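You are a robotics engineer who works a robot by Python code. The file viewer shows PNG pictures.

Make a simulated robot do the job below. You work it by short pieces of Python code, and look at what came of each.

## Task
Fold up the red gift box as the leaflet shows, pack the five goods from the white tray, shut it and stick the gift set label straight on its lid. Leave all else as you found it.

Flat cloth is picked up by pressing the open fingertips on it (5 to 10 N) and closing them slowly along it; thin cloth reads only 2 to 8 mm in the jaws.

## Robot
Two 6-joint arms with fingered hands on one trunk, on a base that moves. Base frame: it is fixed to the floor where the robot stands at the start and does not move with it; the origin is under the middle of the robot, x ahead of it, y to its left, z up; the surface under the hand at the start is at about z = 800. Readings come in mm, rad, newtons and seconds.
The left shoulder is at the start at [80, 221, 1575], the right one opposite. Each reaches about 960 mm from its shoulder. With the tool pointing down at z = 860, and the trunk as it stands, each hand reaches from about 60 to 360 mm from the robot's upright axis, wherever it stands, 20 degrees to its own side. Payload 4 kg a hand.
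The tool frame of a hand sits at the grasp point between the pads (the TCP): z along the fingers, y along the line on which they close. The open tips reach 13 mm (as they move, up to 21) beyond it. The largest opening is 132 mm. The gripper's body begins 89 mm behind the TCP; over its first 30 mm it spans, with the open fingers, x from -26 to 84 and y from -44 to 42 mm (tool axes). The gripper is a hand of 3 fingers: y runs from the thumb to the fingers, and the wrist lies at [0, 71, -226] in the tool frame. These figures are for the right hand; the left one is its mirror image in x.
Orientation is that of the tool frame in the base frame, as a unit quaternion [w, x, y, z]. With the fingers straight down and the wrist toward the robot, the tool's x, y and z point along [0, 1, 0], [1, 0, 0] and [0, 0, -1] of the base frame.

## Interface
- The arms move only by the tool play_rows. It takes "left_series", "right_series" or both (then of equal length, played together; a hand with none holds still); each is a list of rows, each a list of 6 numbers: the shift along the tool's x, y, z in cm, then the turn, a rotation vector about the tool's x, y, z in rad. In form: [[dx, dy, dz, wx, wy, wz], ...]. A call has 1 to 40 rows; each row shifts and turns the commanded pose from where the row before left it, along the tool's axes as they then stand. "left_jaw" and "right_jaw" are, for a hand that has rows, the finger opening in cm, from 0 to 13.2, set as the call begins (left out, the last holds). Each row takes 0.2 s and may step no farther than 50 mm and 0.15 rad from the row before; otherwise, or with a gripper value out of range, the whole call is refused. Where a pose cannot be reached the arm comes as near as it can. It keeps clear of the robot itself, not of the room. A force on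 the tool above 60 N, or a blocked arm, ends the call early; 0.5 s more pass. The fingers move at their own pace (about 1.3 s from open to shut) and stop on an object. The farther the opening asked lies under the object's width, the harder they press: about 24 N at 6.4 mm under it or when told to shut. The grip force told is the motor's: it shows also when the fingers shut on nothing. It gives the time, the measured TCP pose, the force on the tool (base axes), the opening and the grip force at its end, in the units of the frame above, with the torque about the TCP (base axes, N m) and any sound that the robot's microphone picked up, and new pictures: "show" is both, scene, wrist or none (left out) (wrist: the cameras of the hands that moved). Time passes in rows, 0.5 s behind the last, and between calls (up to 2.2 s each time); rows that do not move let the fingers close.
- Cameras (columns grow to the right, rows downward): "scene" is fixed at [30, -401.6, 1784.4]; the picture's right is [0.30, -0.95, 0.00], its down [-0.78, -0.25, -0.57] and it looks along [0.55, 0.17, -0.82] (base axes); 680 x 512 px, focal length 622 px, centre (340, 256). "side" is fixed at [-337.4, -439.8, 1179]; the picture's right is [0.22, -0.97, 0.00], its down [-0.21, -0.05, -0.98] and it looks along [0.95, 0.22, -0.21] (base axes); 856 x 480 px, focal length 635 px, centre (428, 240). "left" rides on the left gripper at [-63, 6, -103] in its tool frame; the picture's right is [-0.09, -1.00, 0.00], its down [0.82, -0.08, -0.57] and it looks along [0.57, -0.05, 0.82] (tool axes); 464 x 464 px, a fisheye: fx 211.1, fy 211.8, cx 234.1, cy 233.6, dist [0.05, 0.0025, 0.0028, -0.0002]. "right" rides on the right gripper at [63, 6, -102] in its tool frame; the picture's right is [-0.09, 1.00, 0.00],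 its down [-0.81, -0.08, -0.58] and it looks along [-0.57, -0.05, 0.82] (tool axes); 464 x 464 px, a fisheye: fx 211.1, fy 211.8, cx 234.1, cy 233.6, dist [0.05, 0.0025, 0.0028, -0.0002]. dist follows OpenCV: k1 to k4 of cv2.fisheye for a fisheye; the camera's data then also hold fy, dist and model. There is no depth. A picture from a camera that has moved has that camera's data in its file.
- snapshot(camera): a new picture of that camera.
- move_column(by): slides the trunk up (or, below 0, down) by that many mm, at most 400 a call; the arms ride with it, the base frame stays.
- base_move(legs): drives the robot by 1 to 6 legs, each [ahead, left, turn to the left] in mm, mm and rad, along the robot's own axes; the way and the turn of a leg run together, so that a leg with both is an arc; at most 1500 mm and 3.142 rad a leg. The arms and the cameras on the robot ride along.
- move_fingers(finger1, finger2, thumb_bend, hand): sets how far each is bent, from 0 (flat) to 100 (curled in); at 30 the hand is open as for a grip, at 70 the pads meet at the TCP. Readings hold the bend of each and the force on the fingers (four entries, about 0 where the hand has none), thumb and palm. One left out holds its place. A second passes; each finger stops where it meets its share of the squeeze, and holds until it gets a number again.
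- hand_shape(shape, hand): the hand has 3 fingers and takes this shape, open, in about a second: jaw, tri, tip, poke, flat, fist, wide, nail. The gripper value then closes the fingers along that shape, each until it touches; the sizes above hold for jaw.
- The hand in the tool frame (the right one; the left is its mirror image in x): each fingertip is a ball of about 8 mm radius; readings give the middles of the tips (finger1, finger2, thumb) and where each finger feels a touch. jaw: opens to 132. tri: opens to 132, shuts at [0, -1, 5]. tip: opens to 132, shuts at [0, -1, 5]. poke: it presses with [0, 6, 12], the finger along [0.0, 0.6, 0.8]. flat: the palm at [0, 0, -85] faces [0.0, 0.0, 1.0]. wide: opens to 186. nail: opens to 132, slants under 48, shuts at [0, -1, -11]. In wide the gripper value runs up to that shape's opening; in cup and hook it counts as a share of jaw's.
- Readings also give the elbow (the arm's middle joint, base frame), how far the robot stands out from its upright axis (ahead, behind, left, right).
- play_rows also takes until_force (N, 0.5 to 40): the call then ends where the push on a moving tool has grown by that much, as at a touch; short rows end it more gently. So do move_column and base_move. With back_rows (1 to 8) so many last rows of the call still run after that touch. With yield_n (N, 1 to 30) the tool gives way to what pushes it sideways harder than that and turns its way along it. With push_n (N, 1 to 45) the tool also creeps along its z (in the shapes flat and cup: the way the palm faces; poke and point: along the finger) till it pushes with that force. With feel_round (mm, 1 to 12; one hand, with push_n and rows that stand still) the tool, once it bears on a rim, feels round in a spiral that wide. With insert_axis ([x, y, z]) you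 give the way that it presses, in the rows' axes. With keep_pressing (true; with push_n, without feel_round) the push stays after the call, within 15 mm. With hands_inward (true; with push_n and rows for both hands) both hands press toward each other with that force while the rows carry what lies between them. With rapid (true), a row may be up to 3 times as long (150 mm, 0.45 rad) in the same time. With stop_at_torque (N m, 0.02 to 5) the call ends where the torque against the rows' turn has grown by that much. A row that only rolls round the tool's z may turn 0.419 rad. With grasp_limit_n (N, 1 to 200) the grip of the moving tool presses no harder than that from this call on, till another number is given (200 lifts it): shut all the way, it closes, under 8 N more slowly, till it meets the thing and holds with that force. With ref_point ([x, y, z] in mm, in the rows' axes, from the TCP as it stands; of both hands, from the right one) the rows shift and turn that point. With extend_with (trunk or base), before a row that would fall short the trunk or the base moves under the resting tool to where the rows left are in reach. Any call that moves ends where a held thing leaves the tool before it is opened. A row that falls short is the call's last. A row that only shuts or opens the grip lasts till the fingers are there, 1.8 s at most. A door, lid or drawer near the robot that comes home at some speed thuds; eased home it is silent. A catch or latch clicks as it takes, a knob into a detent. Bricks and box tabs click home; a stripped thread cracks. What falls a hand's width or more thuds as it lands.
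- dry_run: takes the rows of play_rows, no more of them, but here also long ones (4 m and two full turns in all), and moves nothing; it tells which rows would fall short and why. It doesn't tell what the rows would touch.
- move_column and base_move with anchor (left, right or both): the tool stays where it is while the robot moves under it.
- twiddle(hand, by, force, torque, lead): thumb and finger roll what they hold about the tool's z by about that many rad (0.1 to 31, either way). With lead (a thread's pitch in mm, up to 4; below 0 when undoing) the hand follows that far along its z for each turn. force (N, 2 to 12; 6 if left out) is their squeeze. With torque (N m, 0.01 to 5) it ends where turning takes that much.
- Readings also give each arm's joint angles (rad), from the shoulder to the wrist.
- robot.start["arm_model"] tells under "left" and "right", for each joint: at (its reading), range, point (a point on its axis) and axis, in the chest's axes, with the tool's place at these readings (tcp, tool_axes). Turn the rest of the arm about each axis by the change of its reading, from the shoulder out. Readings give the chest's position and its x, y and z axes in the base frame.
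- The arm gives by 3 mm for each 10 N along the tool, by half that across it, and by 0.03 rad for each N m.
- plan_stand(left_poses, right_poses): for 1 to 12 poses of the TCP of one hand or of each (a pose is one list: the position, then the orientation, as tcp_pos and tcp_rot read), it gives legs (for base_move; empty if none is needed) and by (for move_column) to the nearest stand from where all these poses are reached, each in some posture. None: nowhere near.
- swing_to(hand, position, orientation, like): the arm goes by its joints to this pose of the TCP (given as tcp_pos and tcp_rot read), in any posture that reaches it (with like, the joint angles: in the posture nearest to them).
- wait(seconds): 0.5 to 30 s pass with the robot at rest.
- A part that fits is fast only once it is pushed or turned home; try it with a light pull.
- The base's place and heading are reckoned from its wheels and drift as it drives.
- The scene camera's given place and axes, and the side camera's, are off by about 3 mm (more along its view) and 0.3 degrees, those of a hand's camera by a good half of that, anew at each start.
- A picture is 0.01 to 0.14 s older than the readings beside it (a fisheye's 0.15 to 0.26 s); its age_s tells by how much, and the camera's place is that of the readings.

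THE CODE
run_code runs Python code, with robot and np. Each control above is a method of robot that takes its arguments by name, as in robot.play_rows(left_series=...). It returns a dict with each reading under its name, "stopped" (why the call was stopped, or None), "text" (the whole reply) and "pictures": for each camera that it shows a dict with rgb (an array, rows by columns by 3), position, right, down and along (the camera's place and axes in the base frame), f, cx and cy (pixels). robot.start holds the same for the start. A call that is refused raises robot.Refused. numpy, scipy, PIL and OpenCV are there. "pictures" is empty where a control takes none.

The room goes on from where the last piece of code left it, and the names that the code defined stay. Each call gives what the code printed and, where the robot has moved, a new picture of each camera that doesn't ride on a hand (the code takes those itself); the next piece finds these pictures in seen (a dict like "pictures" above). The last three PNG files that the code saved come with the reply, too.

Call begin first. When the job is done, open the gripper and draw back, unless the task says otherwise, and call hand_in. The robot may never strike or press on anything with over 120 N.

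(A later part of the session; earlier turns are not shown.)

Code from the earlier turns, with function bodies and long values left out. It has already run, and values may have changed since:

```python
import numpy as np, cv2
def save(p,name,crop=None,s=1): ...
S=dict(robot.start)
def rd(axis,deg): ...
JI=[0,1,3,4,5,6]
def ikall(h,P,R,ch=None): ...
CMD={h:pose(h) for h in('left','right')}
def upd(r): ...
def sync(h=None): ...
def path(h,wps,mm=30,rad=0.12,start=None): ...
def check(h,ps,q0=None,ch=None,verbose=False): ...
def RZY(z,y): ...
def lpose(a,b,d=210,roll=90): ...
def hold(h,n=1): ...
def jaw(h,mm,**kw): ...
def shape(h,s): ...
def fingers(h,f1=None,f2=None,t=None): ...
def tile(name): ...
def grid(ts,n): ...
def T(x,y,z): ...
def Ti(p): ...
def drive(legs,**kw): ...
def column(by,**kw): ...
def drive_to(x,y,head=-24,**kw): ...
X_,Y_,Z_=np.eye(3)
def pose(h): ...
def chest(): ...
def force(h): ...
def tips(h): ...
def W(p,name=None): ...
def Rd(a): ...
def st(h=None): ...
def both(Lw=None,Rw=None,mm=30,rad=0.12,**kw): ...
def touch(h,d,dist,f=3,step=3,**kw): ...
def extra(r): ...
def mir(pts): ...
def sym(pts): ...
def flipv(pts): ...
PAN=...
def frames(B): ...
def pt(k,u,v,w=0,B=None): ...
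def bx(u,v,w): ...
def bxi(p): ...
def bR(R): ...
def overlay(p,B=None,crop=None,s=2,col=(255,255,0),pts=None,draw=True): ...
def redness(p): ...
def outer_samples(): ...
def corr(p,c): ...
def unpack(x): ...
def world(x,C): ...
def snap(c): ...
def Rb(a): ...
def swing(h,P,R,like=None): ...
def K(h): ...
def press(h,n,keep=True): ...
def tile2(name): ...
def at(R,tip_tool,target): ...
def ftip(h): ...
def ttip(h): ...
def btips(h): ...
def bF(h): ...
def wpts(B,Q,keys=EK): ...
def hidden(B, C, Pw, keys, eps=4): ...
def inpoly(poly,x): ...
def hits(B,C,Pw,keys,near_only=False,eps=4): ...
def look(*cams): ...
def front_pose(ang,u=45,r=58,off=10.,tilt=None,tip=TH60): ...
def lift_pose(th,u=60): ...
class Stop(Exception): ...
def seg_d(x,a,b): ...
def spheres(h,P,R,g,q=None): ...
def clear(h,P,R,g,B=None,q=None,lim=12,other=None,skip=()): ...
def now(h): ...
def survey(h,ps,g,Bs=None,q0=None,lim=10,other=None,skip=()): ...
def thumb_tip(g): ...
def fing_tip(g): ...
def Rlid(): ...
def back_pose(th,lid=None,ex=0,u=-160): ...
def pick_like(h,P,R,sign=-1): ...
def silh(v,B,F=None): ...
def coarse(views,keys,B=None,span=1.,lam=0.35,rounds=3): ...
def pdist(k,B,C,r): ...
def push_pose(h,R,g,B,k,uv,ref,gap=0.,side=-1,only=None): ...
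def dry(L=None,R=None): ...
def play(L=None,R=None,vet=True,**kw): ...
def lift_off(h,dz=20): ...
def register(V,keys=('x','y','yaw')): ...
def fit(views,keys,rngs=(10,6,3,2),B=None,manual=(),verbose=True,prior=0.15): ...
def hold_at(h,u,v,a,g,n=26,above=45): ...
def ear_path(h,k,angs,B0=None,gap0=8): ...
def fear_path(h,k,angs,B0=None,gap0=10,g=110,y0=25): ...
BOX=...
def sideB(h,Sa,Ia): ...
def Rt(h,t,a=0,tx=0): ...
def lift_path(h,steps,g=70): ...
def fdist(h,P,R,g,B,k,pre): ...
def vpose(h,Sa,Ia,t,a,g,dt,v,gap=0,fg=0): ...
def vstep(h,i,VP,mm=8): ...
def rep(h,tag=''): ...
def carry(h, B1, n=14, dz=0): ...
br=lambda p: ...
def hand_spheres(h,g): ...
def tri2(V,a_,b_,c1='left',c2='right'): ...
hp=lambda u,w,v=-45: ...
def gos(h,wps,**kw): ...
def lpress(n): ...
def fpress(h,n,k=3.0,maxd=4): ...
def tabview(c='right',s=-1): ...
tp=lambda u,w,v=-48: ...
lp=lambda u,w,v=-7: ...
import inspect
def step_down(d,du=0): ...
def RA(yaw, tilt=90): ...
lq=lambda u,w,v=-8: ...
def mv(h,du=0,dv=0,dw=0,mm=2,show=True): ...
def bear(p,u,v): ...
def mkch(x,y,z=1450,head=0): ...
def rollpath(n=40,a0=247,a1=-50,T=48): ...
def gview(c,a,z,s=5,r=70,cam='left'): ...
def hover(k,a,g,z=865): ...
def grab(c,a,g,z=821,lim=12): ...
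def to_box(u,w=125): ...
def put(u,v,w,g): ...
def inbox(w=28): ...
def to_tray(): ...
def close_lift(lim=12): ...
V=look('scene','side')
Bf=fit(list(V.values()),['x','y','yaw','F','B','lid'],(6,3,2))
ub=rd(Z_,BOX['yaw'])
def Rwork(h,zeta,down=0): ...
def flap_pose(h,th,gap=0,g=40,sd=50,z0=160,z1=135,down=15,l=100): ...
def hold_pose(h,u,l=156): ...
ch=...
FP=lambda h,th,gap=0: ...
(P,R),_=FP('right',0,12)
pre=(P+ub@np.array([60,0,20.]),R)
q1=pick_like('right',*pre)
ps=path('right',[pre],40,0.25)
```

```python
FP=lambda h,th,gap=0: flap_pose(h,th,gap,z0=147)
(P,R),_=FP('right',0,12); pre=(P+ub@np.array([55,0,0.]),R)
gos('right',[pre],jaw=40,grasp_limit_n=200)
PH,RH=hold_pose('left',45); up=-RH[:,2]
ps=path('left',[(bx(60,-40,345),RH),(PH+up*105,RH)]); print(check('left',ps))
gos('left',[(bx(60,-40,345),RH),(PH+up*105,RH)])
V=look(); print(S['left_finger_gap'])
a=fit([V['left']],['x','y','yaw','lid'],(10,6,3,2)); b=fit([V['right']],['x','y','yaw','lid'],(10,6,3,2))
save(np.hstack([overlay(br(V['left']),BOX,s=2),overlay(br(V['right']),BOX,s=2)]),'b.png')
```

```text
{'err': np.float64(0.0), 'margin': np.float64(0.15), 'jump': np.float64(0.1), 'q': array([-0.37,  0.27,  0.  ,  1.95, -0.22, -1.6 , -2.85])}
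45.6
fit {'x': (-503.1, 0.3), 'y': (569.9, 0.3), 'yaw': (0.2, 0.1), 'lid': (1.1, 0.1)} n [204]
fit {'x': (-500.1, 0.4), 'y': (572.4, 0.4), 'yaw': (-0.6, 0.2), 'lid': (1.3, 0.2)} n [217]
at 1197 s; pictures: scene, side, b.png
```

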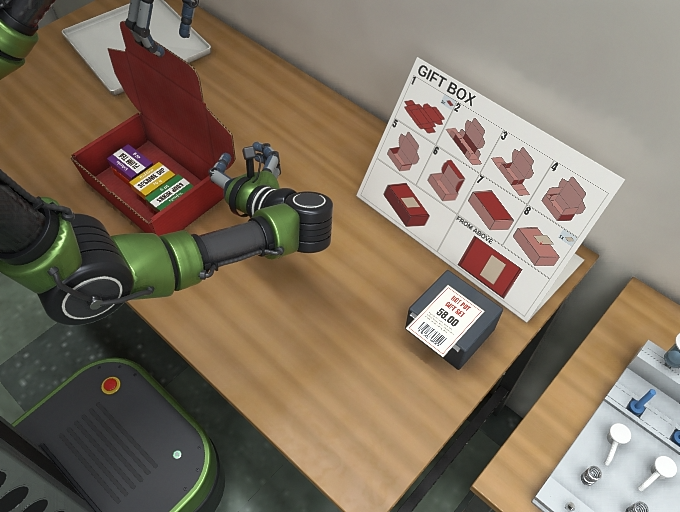

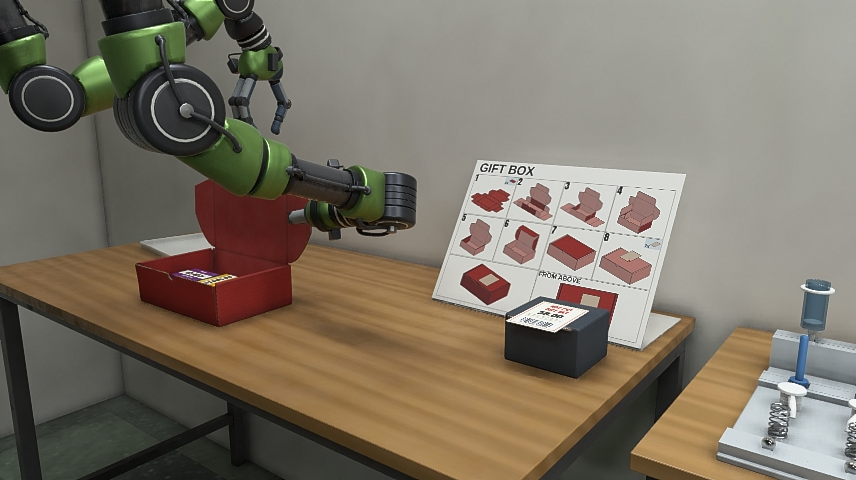

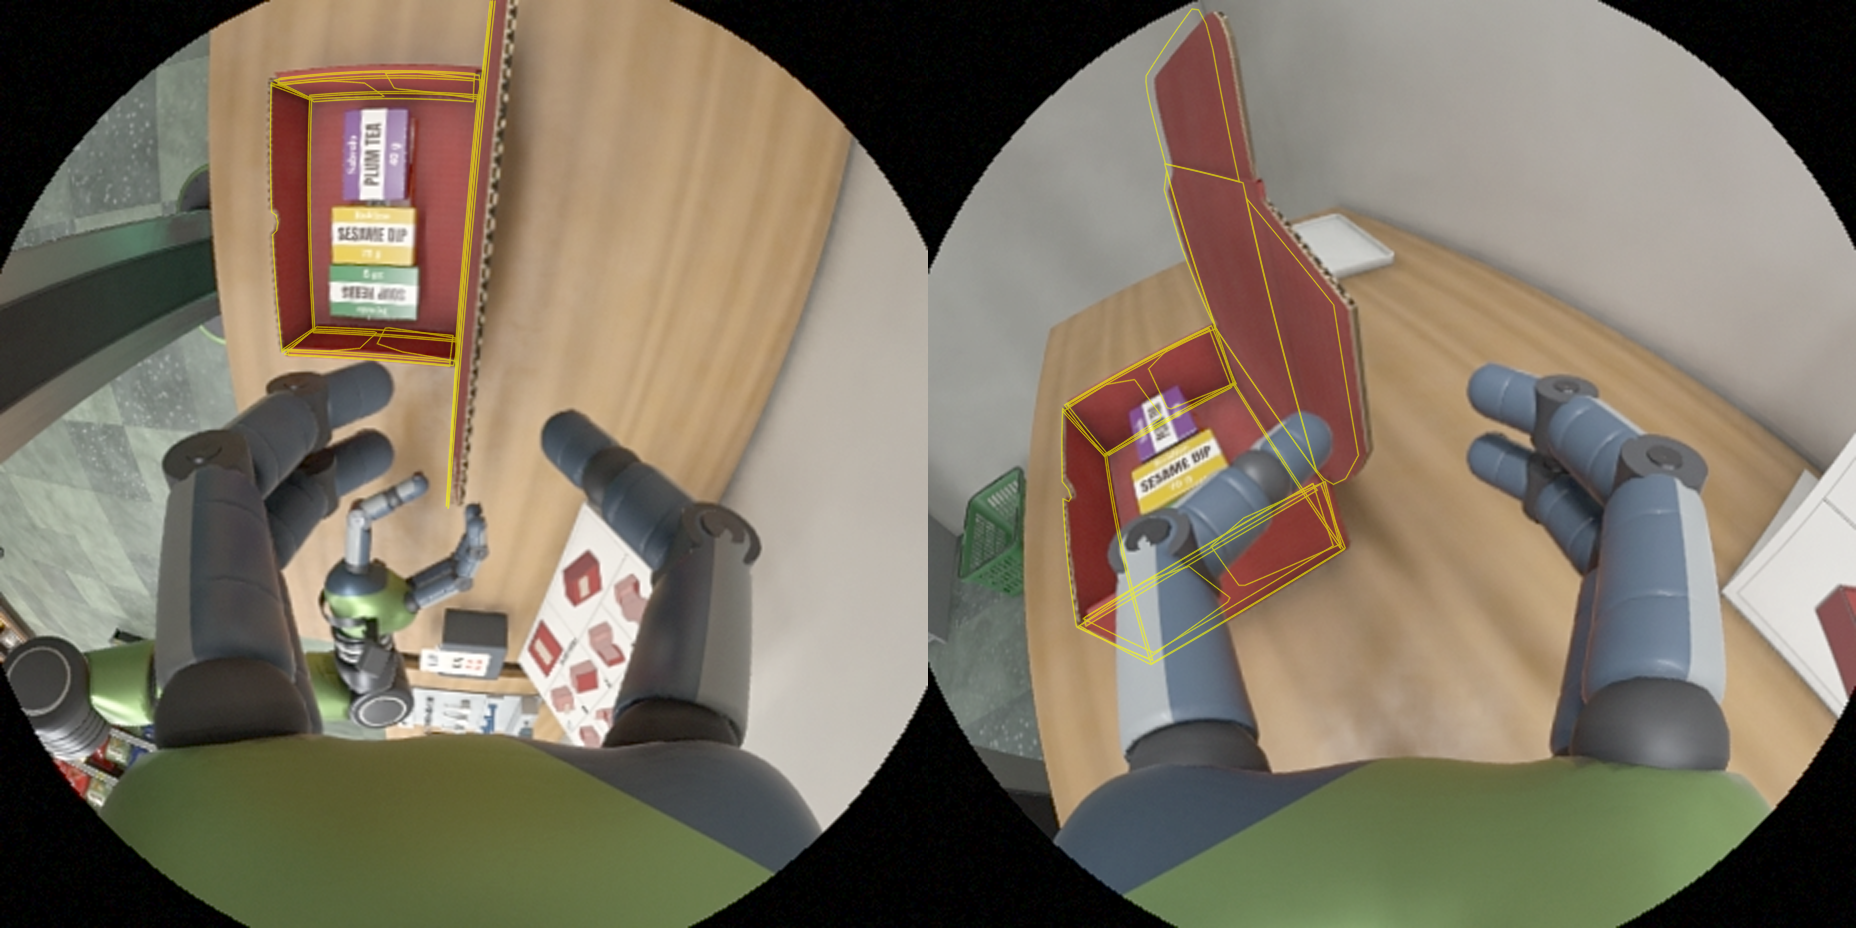

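```python
BOX.update(x=-501,y=570.5,yaw=0); ub=rd(Z_,BOX['yaw'])
PH,RH=hold_pose('left',45,l=157)
print(clear('left',PH,RH,44))
gos('left',[(PH+up*105,RH),(PH+up*20,RH)],mm=15); gos('left',[(PH,RH)],mm=6)
jaw('left',0,grasp_limit_n=22); play(L=hold('left',2)); rep('left')
ths=list(range(0,131,10)); FPs=[FP('right',t) for t in ths]
survey('right',[f[0] for f in FPs],40,Bs=[f[1] for f in FPs],lim=9,other=now('left'))
```

```text
{'body-tuck': 10.0}
 gap 1.2 F [ 0.14  0.17 -0.2 ] Fo [ 0.13  0.93 -0.2 ] [10.0, 10.0, 0.0, 0.0, 19.5, 0.0] [[32.0, 85.0, 228.0], [57.0, 87.0, 230.0], [44.0, 101.0, 229.0]] []
0 [153.  75. 177.] e0 m0.26 [ 0.1  0.1  1.2  1.3 -1.7 -0.2] {'fa2-LR': 2.6, 'fa3-LR': 2.3, 'fb2-LR': 1.7, 'fb3-LR': 0.0}
1 [153.  66. 177.] e0 m0.27 [ 0.1  0.   1.3  1.3 -1.7 -0.2] {'fa2-LR': 5.0, 'fa3-LR': 1.4, 'fb2-LR': 3.8, 'fb3-LR': 0.0}
2 [152.  57. 178.] e0 m0.29 [ 0.1  0.   1.3  1.3 -1.7 -0.1] {'fa2-LR': 6.4, 'fa3-LR': 0.6, 'fb2-LR': 5.9, 'fb3-LR': -0.0}
3 [150.  49. 178.] e0 m0.31 [ 0.1 -0.   1.3  1.3 -1.7 -0.1] {'fa2-LR': 7.8, 'fa3-LR': 0.0, 'fb2-LR': 8.1, 'fb3-LR': 0.3}
4 [146.  41. 179.] e0 m0.33 [ 0.1 -0.1  1.4  1.3 -1.7 -0.1] {'fa3-LR': 0.0, 'fb3-LR': 1.2}
5 [141.  34. 179.] e0 m0.36 [ 0.1 -0.1  1.4  1.3 -1.6 -0.1] {'fa3-LR': -0.0, 'fb3-LR': 2.0}
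6 [135.  28. 179.] e0 m0.40 [ 0.1 -0.1  1.4  1.4 -1.6 -0.1] {'fa3-LR': 0.0, 'fb3-LR': 2.8}
7 [128.  23. 180.] e0 m0.44 [ 0.  -0.1  1.5  1.4 -1.6 -0.1] {'fa3-LR': 0.0, 'fb3-LR': 3.5}
8 [120.  19. 180.] e0 m0.48 [-0.  -0.2  1.5  1.4 -1.5 -0.1] {'fa3-LR': 0.0, 'fb3-LR': 4.2}
9 [111.  17. 180.] e0 m0.53 [-0.  -0.2  1.5  1.4 -1.5 -0.1] {'fa3-LR': -0.0, 'fb3-LR': 4.7}
10 [102.  16. 180.] e0 m0.58 [-0.1 -0.2  1.5  1.4 -1.4 -0.1] {'fa3-LR': 0.0, 'fb3-LR': 5.1}
11 [ 93.  16. 180.] e0 m0.63 [-0.1 -0.2  1.5  1.4 -1.4 -0.1] {'fa3-LR': 0.0, 'fb3-LR': 5.3}
12 [ 84.  18. 180.] e0 m0.68 [-0.2 -0.2  1.5  1.4 -1.3 -0.1] {'fa3-LR': 0.0, 'fb3-LR': 5.5}
13 [ 75.  22. 180.] e0 m0.73 [-0.2 -0.2  1.5  1.4 -1.3 -0. ] {'fa3-LR': -0.0, 'fb3-LR': 5.5}
at 1204 s; pictures: scene, side
```

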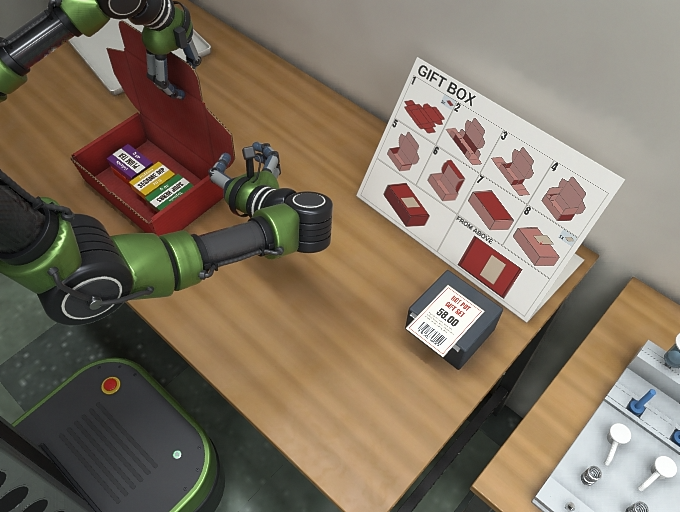

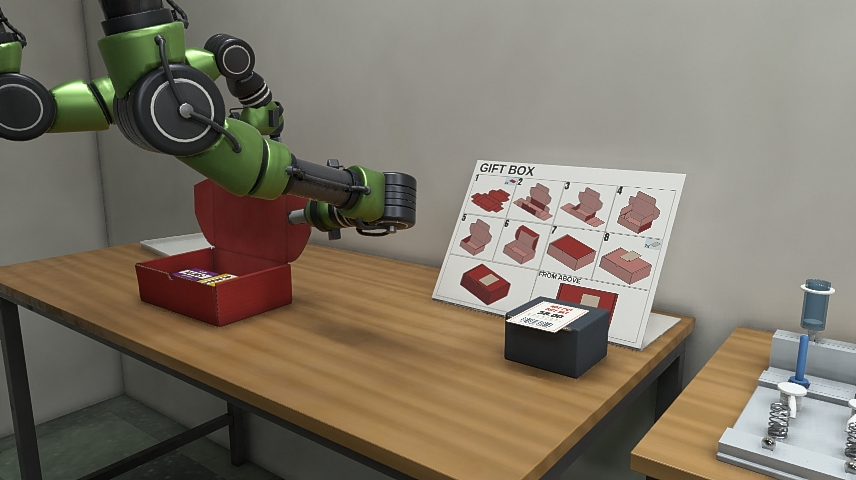

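```python
(P,R),_=FP('right',0,12)
gos('right',[(P,R)],mm=15); gos('right',[FP('right',0,0)[0]],mm=6)
def fstep(h,th):
    gos(h,[FP(h,th)[0]],mm=6); o='left' if h=='right' else 'right'
    print(th,bF(h),bF(o),S[h+'_finger forces'][:2],btips(h)[:2].mean(0).round(0))
    if np.linalg.norm(bF(h))>9: raise Stop('force')
for th in (12,25,40,55,70): fstep('right',th)
V=look()
Bc={**BOX,'LR':70}
save(np.hstack([overlay(br(V['left']),Bc,s=2),overlay(br(V['right']),Bc,s=2)]),'b.png')
```

```text
12 [-0.47  2.53  1.2 ] [ 2.03 -1.61 -0.7 ] [0.3, 1.1] [162.  92. 177.]
25 [ 1.99  1.43 -0.5 ] [-0.48 -0.65 -1.2 ] [0.6, 1.3] [161.  80. 177.]
40 [ 2.07  2.24 -0.8 ] [-1.26 -2.09 -0.9 ] [1.2, 1.5] [157.  66. 178.]
55 [ 3.03  1.79 -0.1 ] [-3.13 -1.83 -1.3 ] [2.6, 0.8] [150.  56. 180.]
70 [2.86 1.93 0.3 ] [-2.9  -0.85 -0.9 ] [3.5, 0.0] [140.  49. 180.]
at 1212 s; pictures: scene, side, b.png
```

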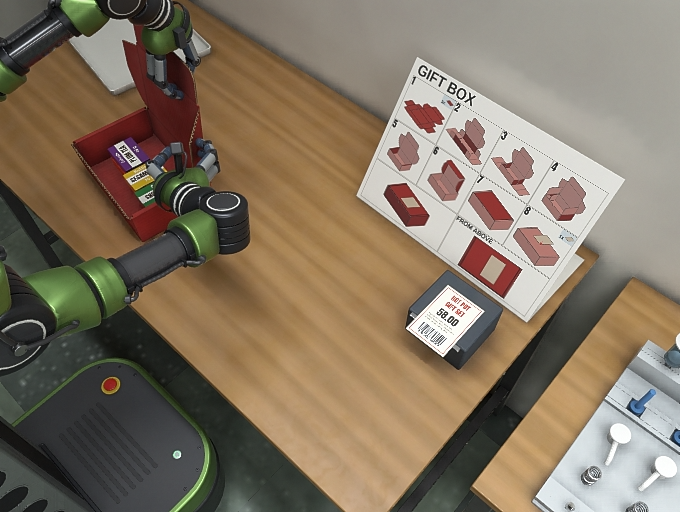

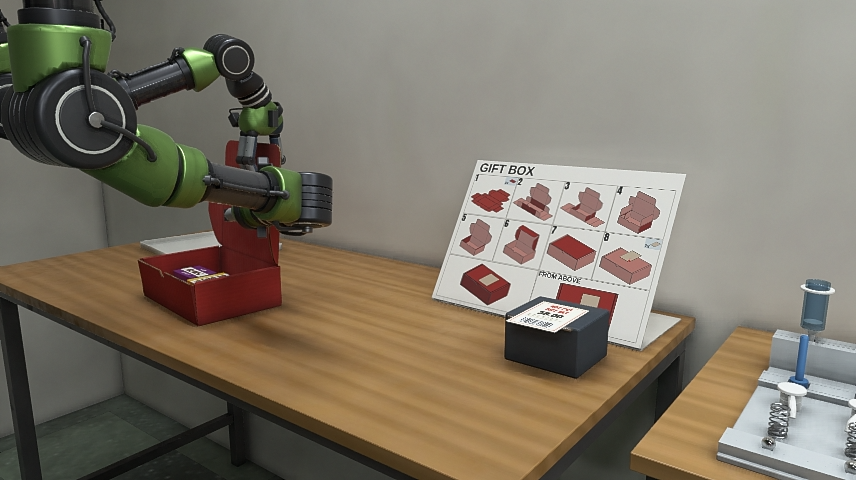

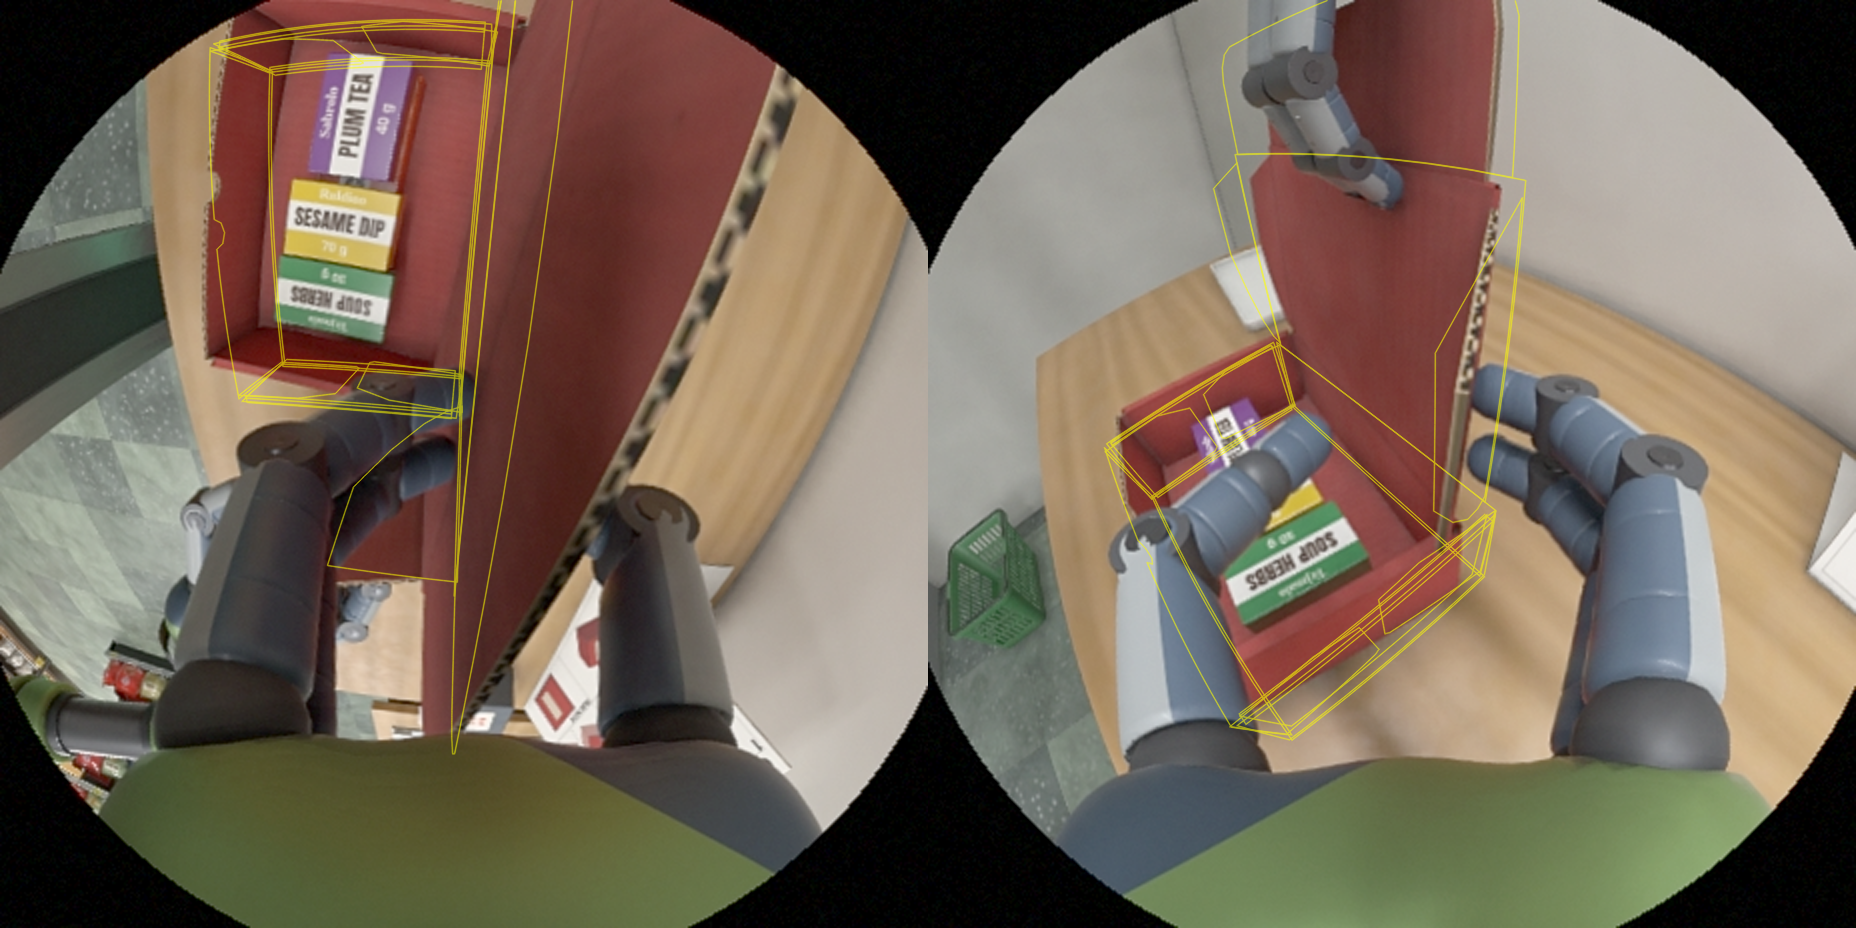

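```python
B0={**BOX,'yaw':-11,'x':-522,'y':577,'LR':52}
B0=coarse(list(V.values()),['x','y','yaw','LR','lid'],B0)
B1=fit(list(V.values()),['x','y','yaw','LR','lid'],(10,6,3,2),B=B0)
save(np.hstack([overlay(br(V['left']),B1,s=2),overlay(br(V['right']),B1,s=2)]),'b.png')
```

```text
coarse {'x': -520.0, 'y': 581.0, 'yaw': -9.0, 'LR': 44.0, 'lid': 1.3}
fit {'x': (-519.7, 0.2), 'y': (570.8, 0.3), 'yaw': (-9.5, 0.1), 'LR': (41.5, 0.6), 'lid': (-1.4, 0.1)} n [131, 232, 57, 163]
at 1212 s; pictures: b.png
```

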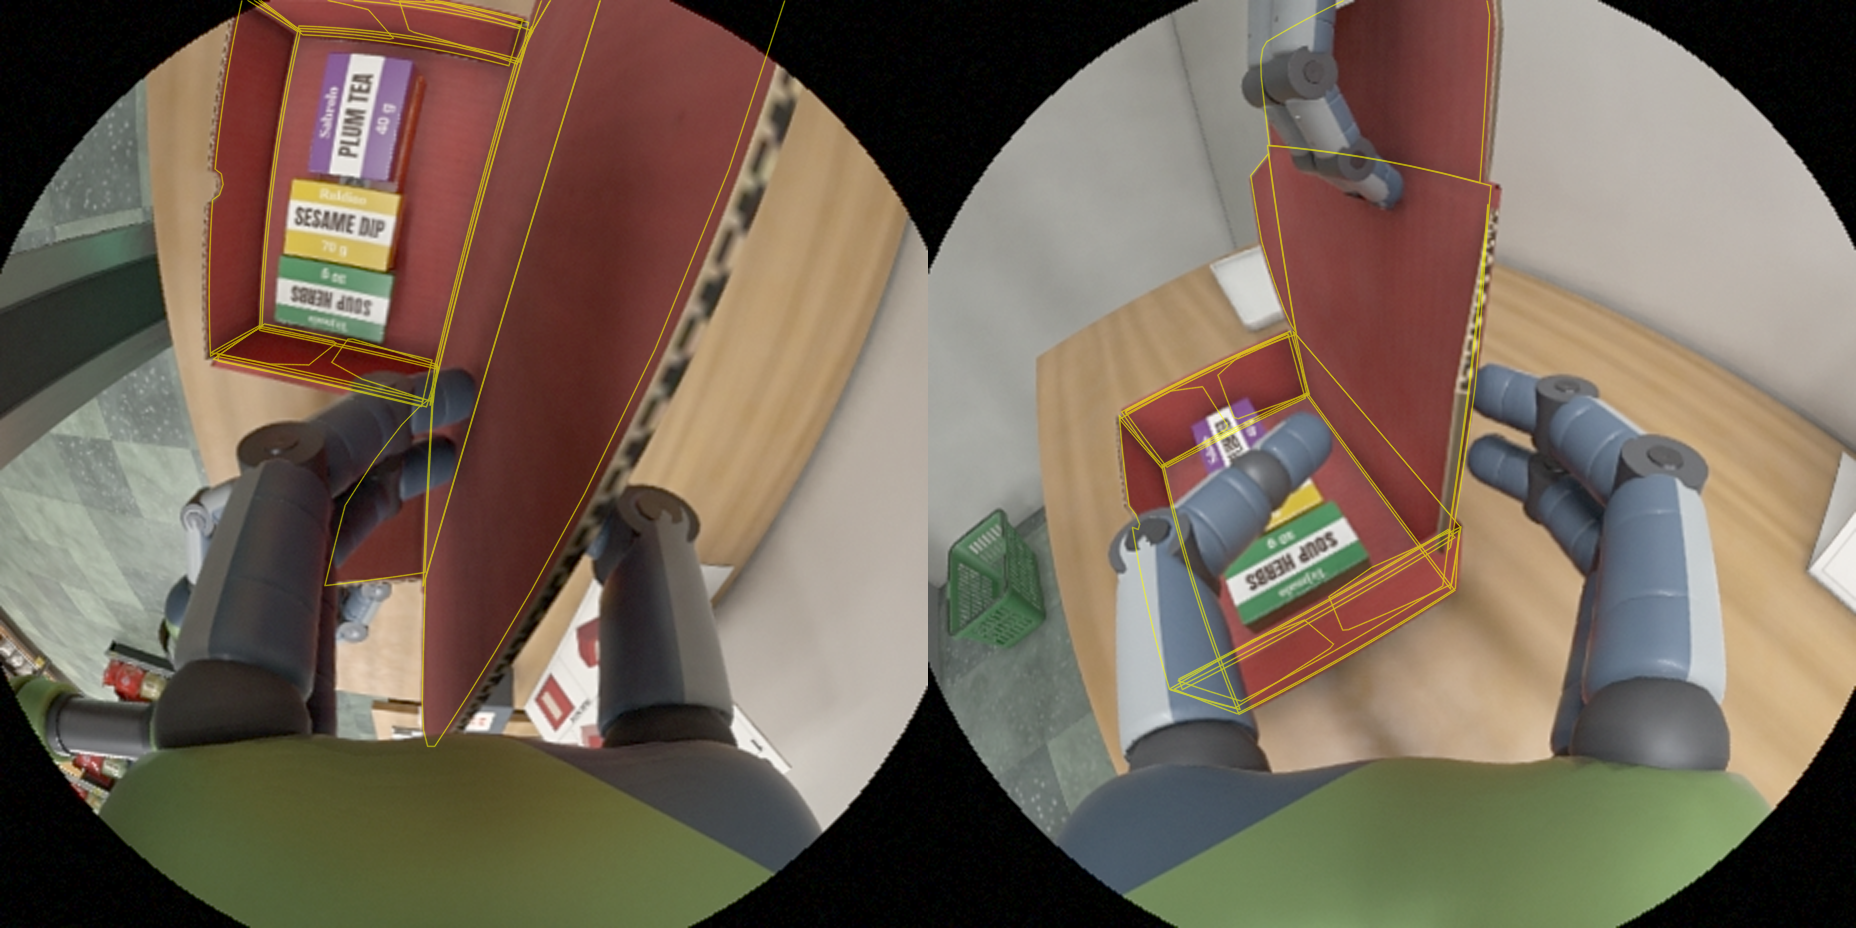

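```python
def setbox(B):
    global ub
    BOX.update({k:float(v) for k,v in B.items()}); ub=rd(Z_,BOX['yaw'])
setbox(B1)
def refit(keys,B=None,cams=('scene','side','left','right'),co=True,rng=(8,5,3,2)):
    global V
    V=look(*cams); B=B or BOX
    if co: B=coarse(list(V.values()),keys,B,span=0.5,rounds=2)
    return fit(list(V.values()),keys,rng,B=B)
def show(B=None,name='b.png'):
    save(np.hstack([overlay(br(V['left']),B or BOX,s=2),overlay(br(V['right']),B or BOX,s=2)]),name)
for th in (58,74,90):
    fstep('right',th)
    setbox(refit(['x','y','yaw','LR','lid'],{**BOX,'LR':th-4}))
show()
```

```text
58 [1.81 2.52 0.1 ] [-0.76 -3.74  1.  ] [2.8, 0.1] [147.  61. 181.]
coarse {'x': -522.7, 'y': 572.8, 'yaw': -12.5, 'LR': 50.0, 'lid': -1.4}
fit {'x': (-523.0, 0.2), 'y': (574.1, 0.3), 'yaw': (-12.5, 0.1), 'LR': (56.4, 1.9), 'lid': (-1.3, 0.1)} n [172, 222, 75, 158]
74 [ 1.55  1.27 -0.4 ] [-1.84 -2.73 -0.7 ] [2.1, 0.1] [137.  50. 180.]
coarse {'x': -523.0, 'y': 574.1, 'yaw': -12.2, 'LR': 58.0, 'lid': -1.3}
fit {'x': (-522.8, 0.2), 'y': (572.9, 0.2), 'yaw': (-12.2, 0.1), 'LR': (57.5, 0.5), 'lid': (-1.7, 0.1)} n [198, 224, 72, 178]
90 [ 2.09  1.04 -0.7 ] [-2.62 -1.67 -0.3 ] [2.4, 0.0] [124.  47. 182.]
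coarse {'x': -522.8, 'y': 572.9, 'yaw': -12.2, 'LR': 71.0, 'lid': -1.7}
fit {'x': (-523.2, 0.2), 'y': (573.5, 0.2), 'yaw': (-12.0, 0.1), 'LR': (93.9, 7.8), 'lid': (-1.7, 0.1)} n [200, 254, 77, 200]
at 1215 s; pictures: scene, side, b.png
```

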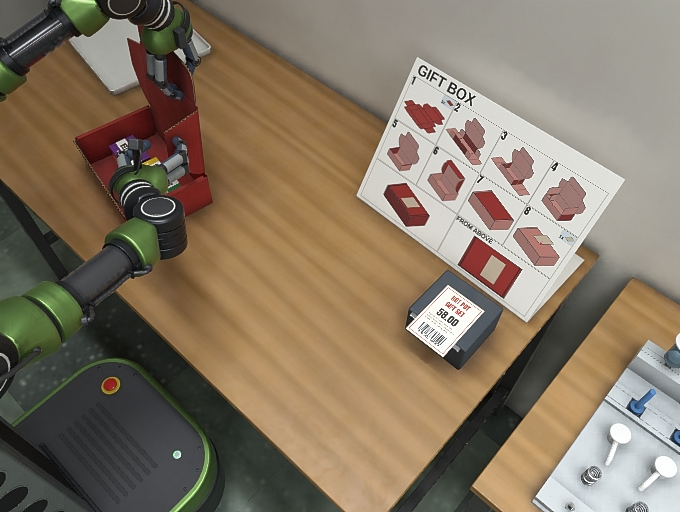

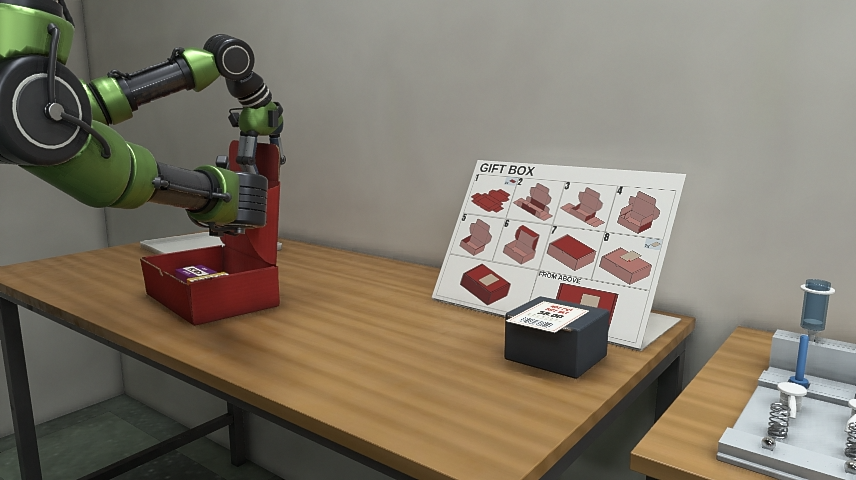

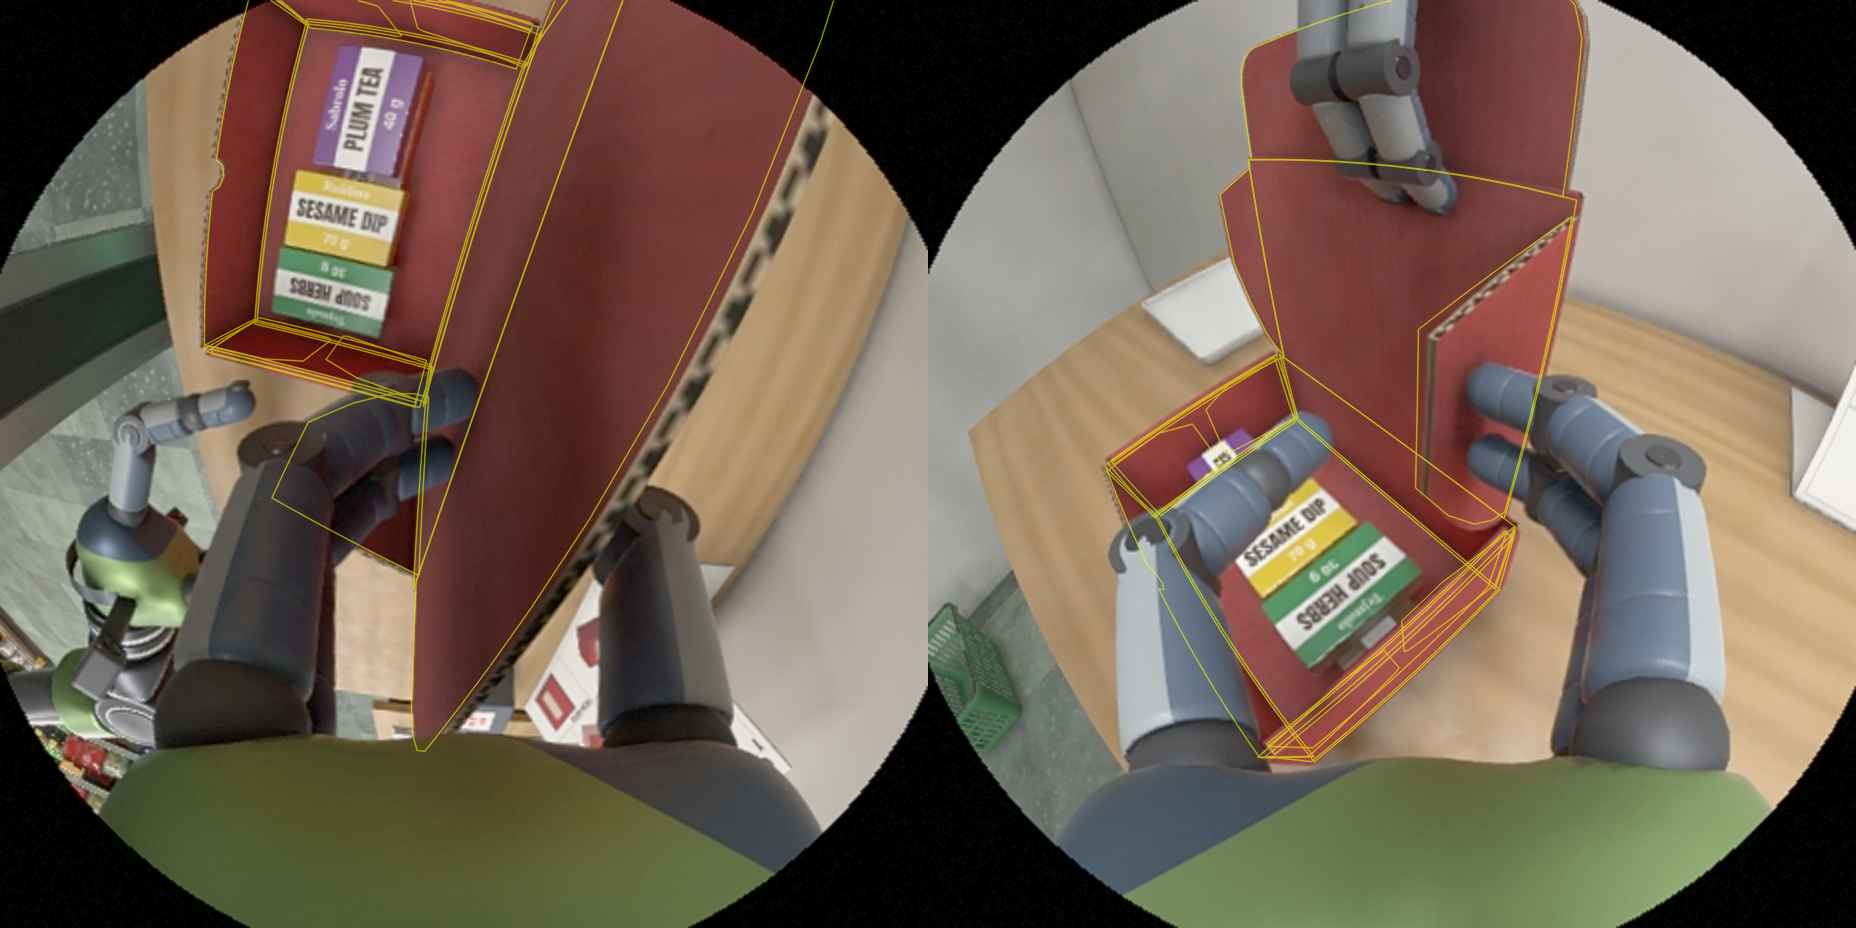

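```python
for th in (103,115,126):
    fstep('right',th)
V=look(); im1=overlay(br(V['right']),{**BOX,'LR':126},s=2)
upd(robot.wait(seconds=2))
gos('right',[FP('right',t)[0] for t in (110,95,80,66)],mm=8); rep('right')
setbox(refit(['x','y','yaw','lid'],{**BOX,'LR':85},co=False))
save(np.hstack([im1,overlay(br(V['right']),{**BOX,'LR':85},s=2)]),'b.png')
save(overlay(V['scene'],{**BOX,'LR':85},crop=(60,20,260,240),s=5),'a.png')
```

```text
103 [ 1.47 -0.66 -0.3 ] [-2.96 -1.03 -1.7 ] [2.2, 0.0] [113.  44. 182.]
115 [ 2.34 -0.16 -0.7 ] [-3.2   0.15 -0.2 ] [2.2, 0.0] [101.  46. 182.]
126 [ 1.76 -1.07  1.1 ] [-3.5   0.05 -1.3 ] [2.4, 0.1] [ 91.  49. 181.]
 gap 39.4 F [ 0.2 -0.1  0.1] Fo [-0.46 -1.07 -1.  ] [0.1, 0.1, 0.0, 0.0, 0.0, 0.0] [[140.0, 57.0, 192.0], [144.0, 52.0, 169.0], [108.0, 9.0, 181.0]] []
fit {'x': (-517.2, 0.2), 'y': (578.2, 0.2), 'yaw': (-10.0, 0.1), 'lid': (0.9, 0.1)} n [178, 233, 64, 202]
at 1222 s; pictures: scene, side, b.png, a.png
```

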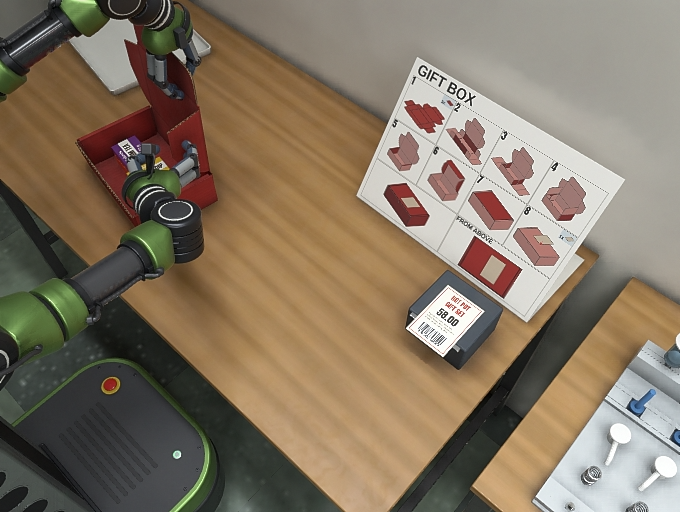

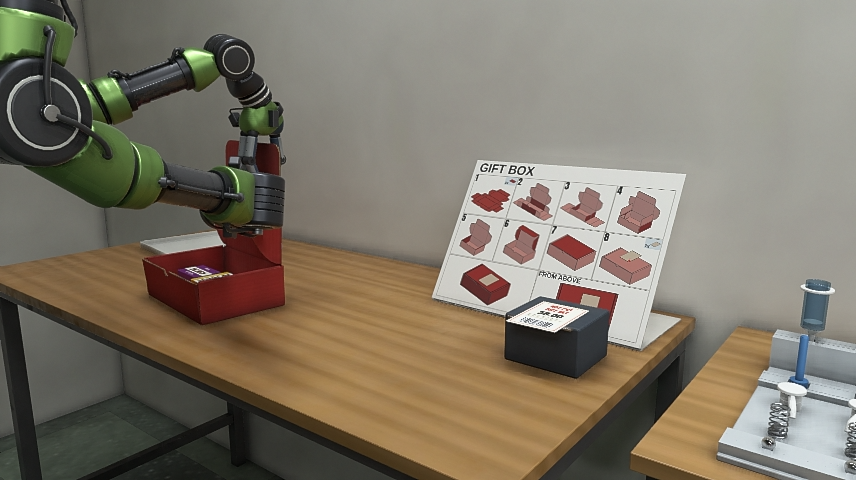

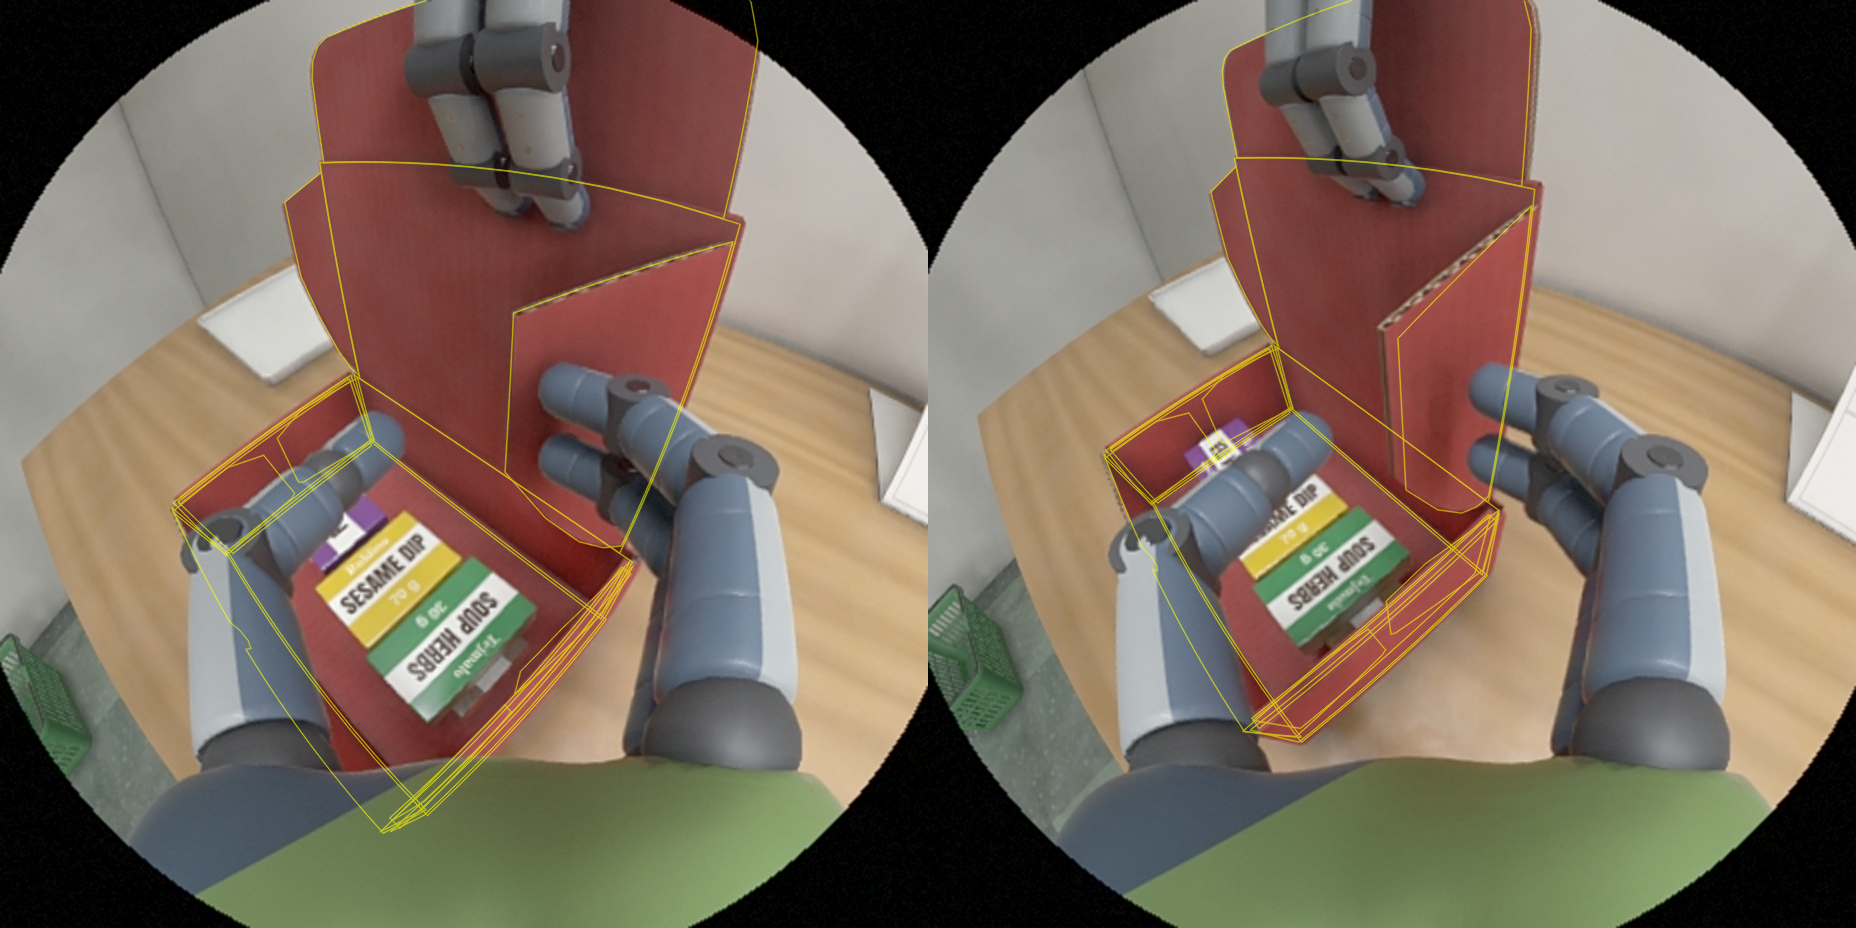

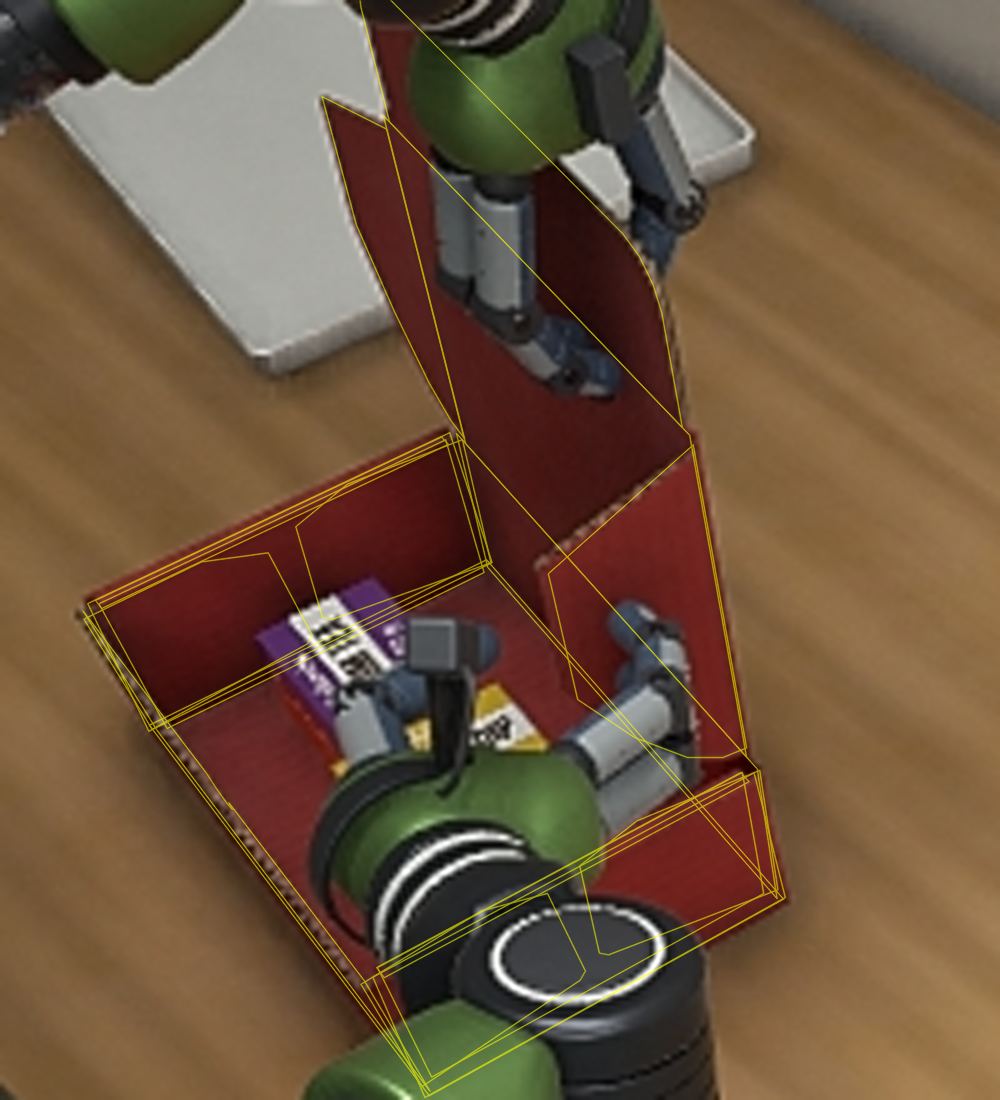

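```python
BOX['LR']=92
P,R=CMD['right']; gos('right',[(P+np.array([90,-70,20.]),R)],mm=20)
try: jaw('left',44,grasp_limit_n=200)
except Stop as e: print(e)
sync('left'); P,R=CMD['left']
gos('left',[(P-R[:,2]*30,R)],mm=8); gos('left',[(P-R[:,2]*110,R),(P-R[:,2]*110+np.array([-40,-110,0.]),R)],mm=20)
setbox(refit(['x','y','yaw','lid','LR']))
ch=mkch(-650,130,1540)
PH,RH=hold_pose('right',-65,157)
print('R hold',[(q[JI].round(2).tolist(),round(float(m),2)) for q,e,m in ikall('right',PH+[0,0,105],RH,ch) if q[5]<0])
for th in (0,65,128):
    print('L',th,[(q[JI].round(2).tolist(),round(float(m),2)) for q,e,m in ikall('left',*FP('left',th)[0],ch) if q[5]<0])
print(np.round(S['left_joint angles'],2),np.round(S['right_joint angles'],2))
```

```text
Traceback (most recent call last):
  File "code191", line 2, in <module>
    P,R=CMD['right']; gos('right',[(P+np.array([90,-70,20.]),R)],mm=20)
                      ~~~^^^^^^^^^^^^^^^^^^^^^^^^^^^^^^^^^^^^^^^^^^^^^^
  File "code118", line 4, in gos
    try: return go(h,wps,**kw)
                ~~^^^^^^^^^^^^
  File "code6", line 62, in go
    return play(**{('L' if h=='left' else 'R'):ps,('lj' if h=='left' else 'rj'):jaw},**kw)
  File "code59", line 6, in play
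    if bad: raise Stop('dry '+str(bad))
            ^^^^^^^^^^^^^^^^^^^^^^^^^^^
Stop: dry ["right hand would fall short: row 6 (row 6: the arm would meet the robot's body; short by 10.0 mm and 0.0 rad; the last pose is in reach with the trunk moved by -700.0 mm; with extend_with the robot looks for a place from which th"]
at 1222 s; pictures: scene, side
```

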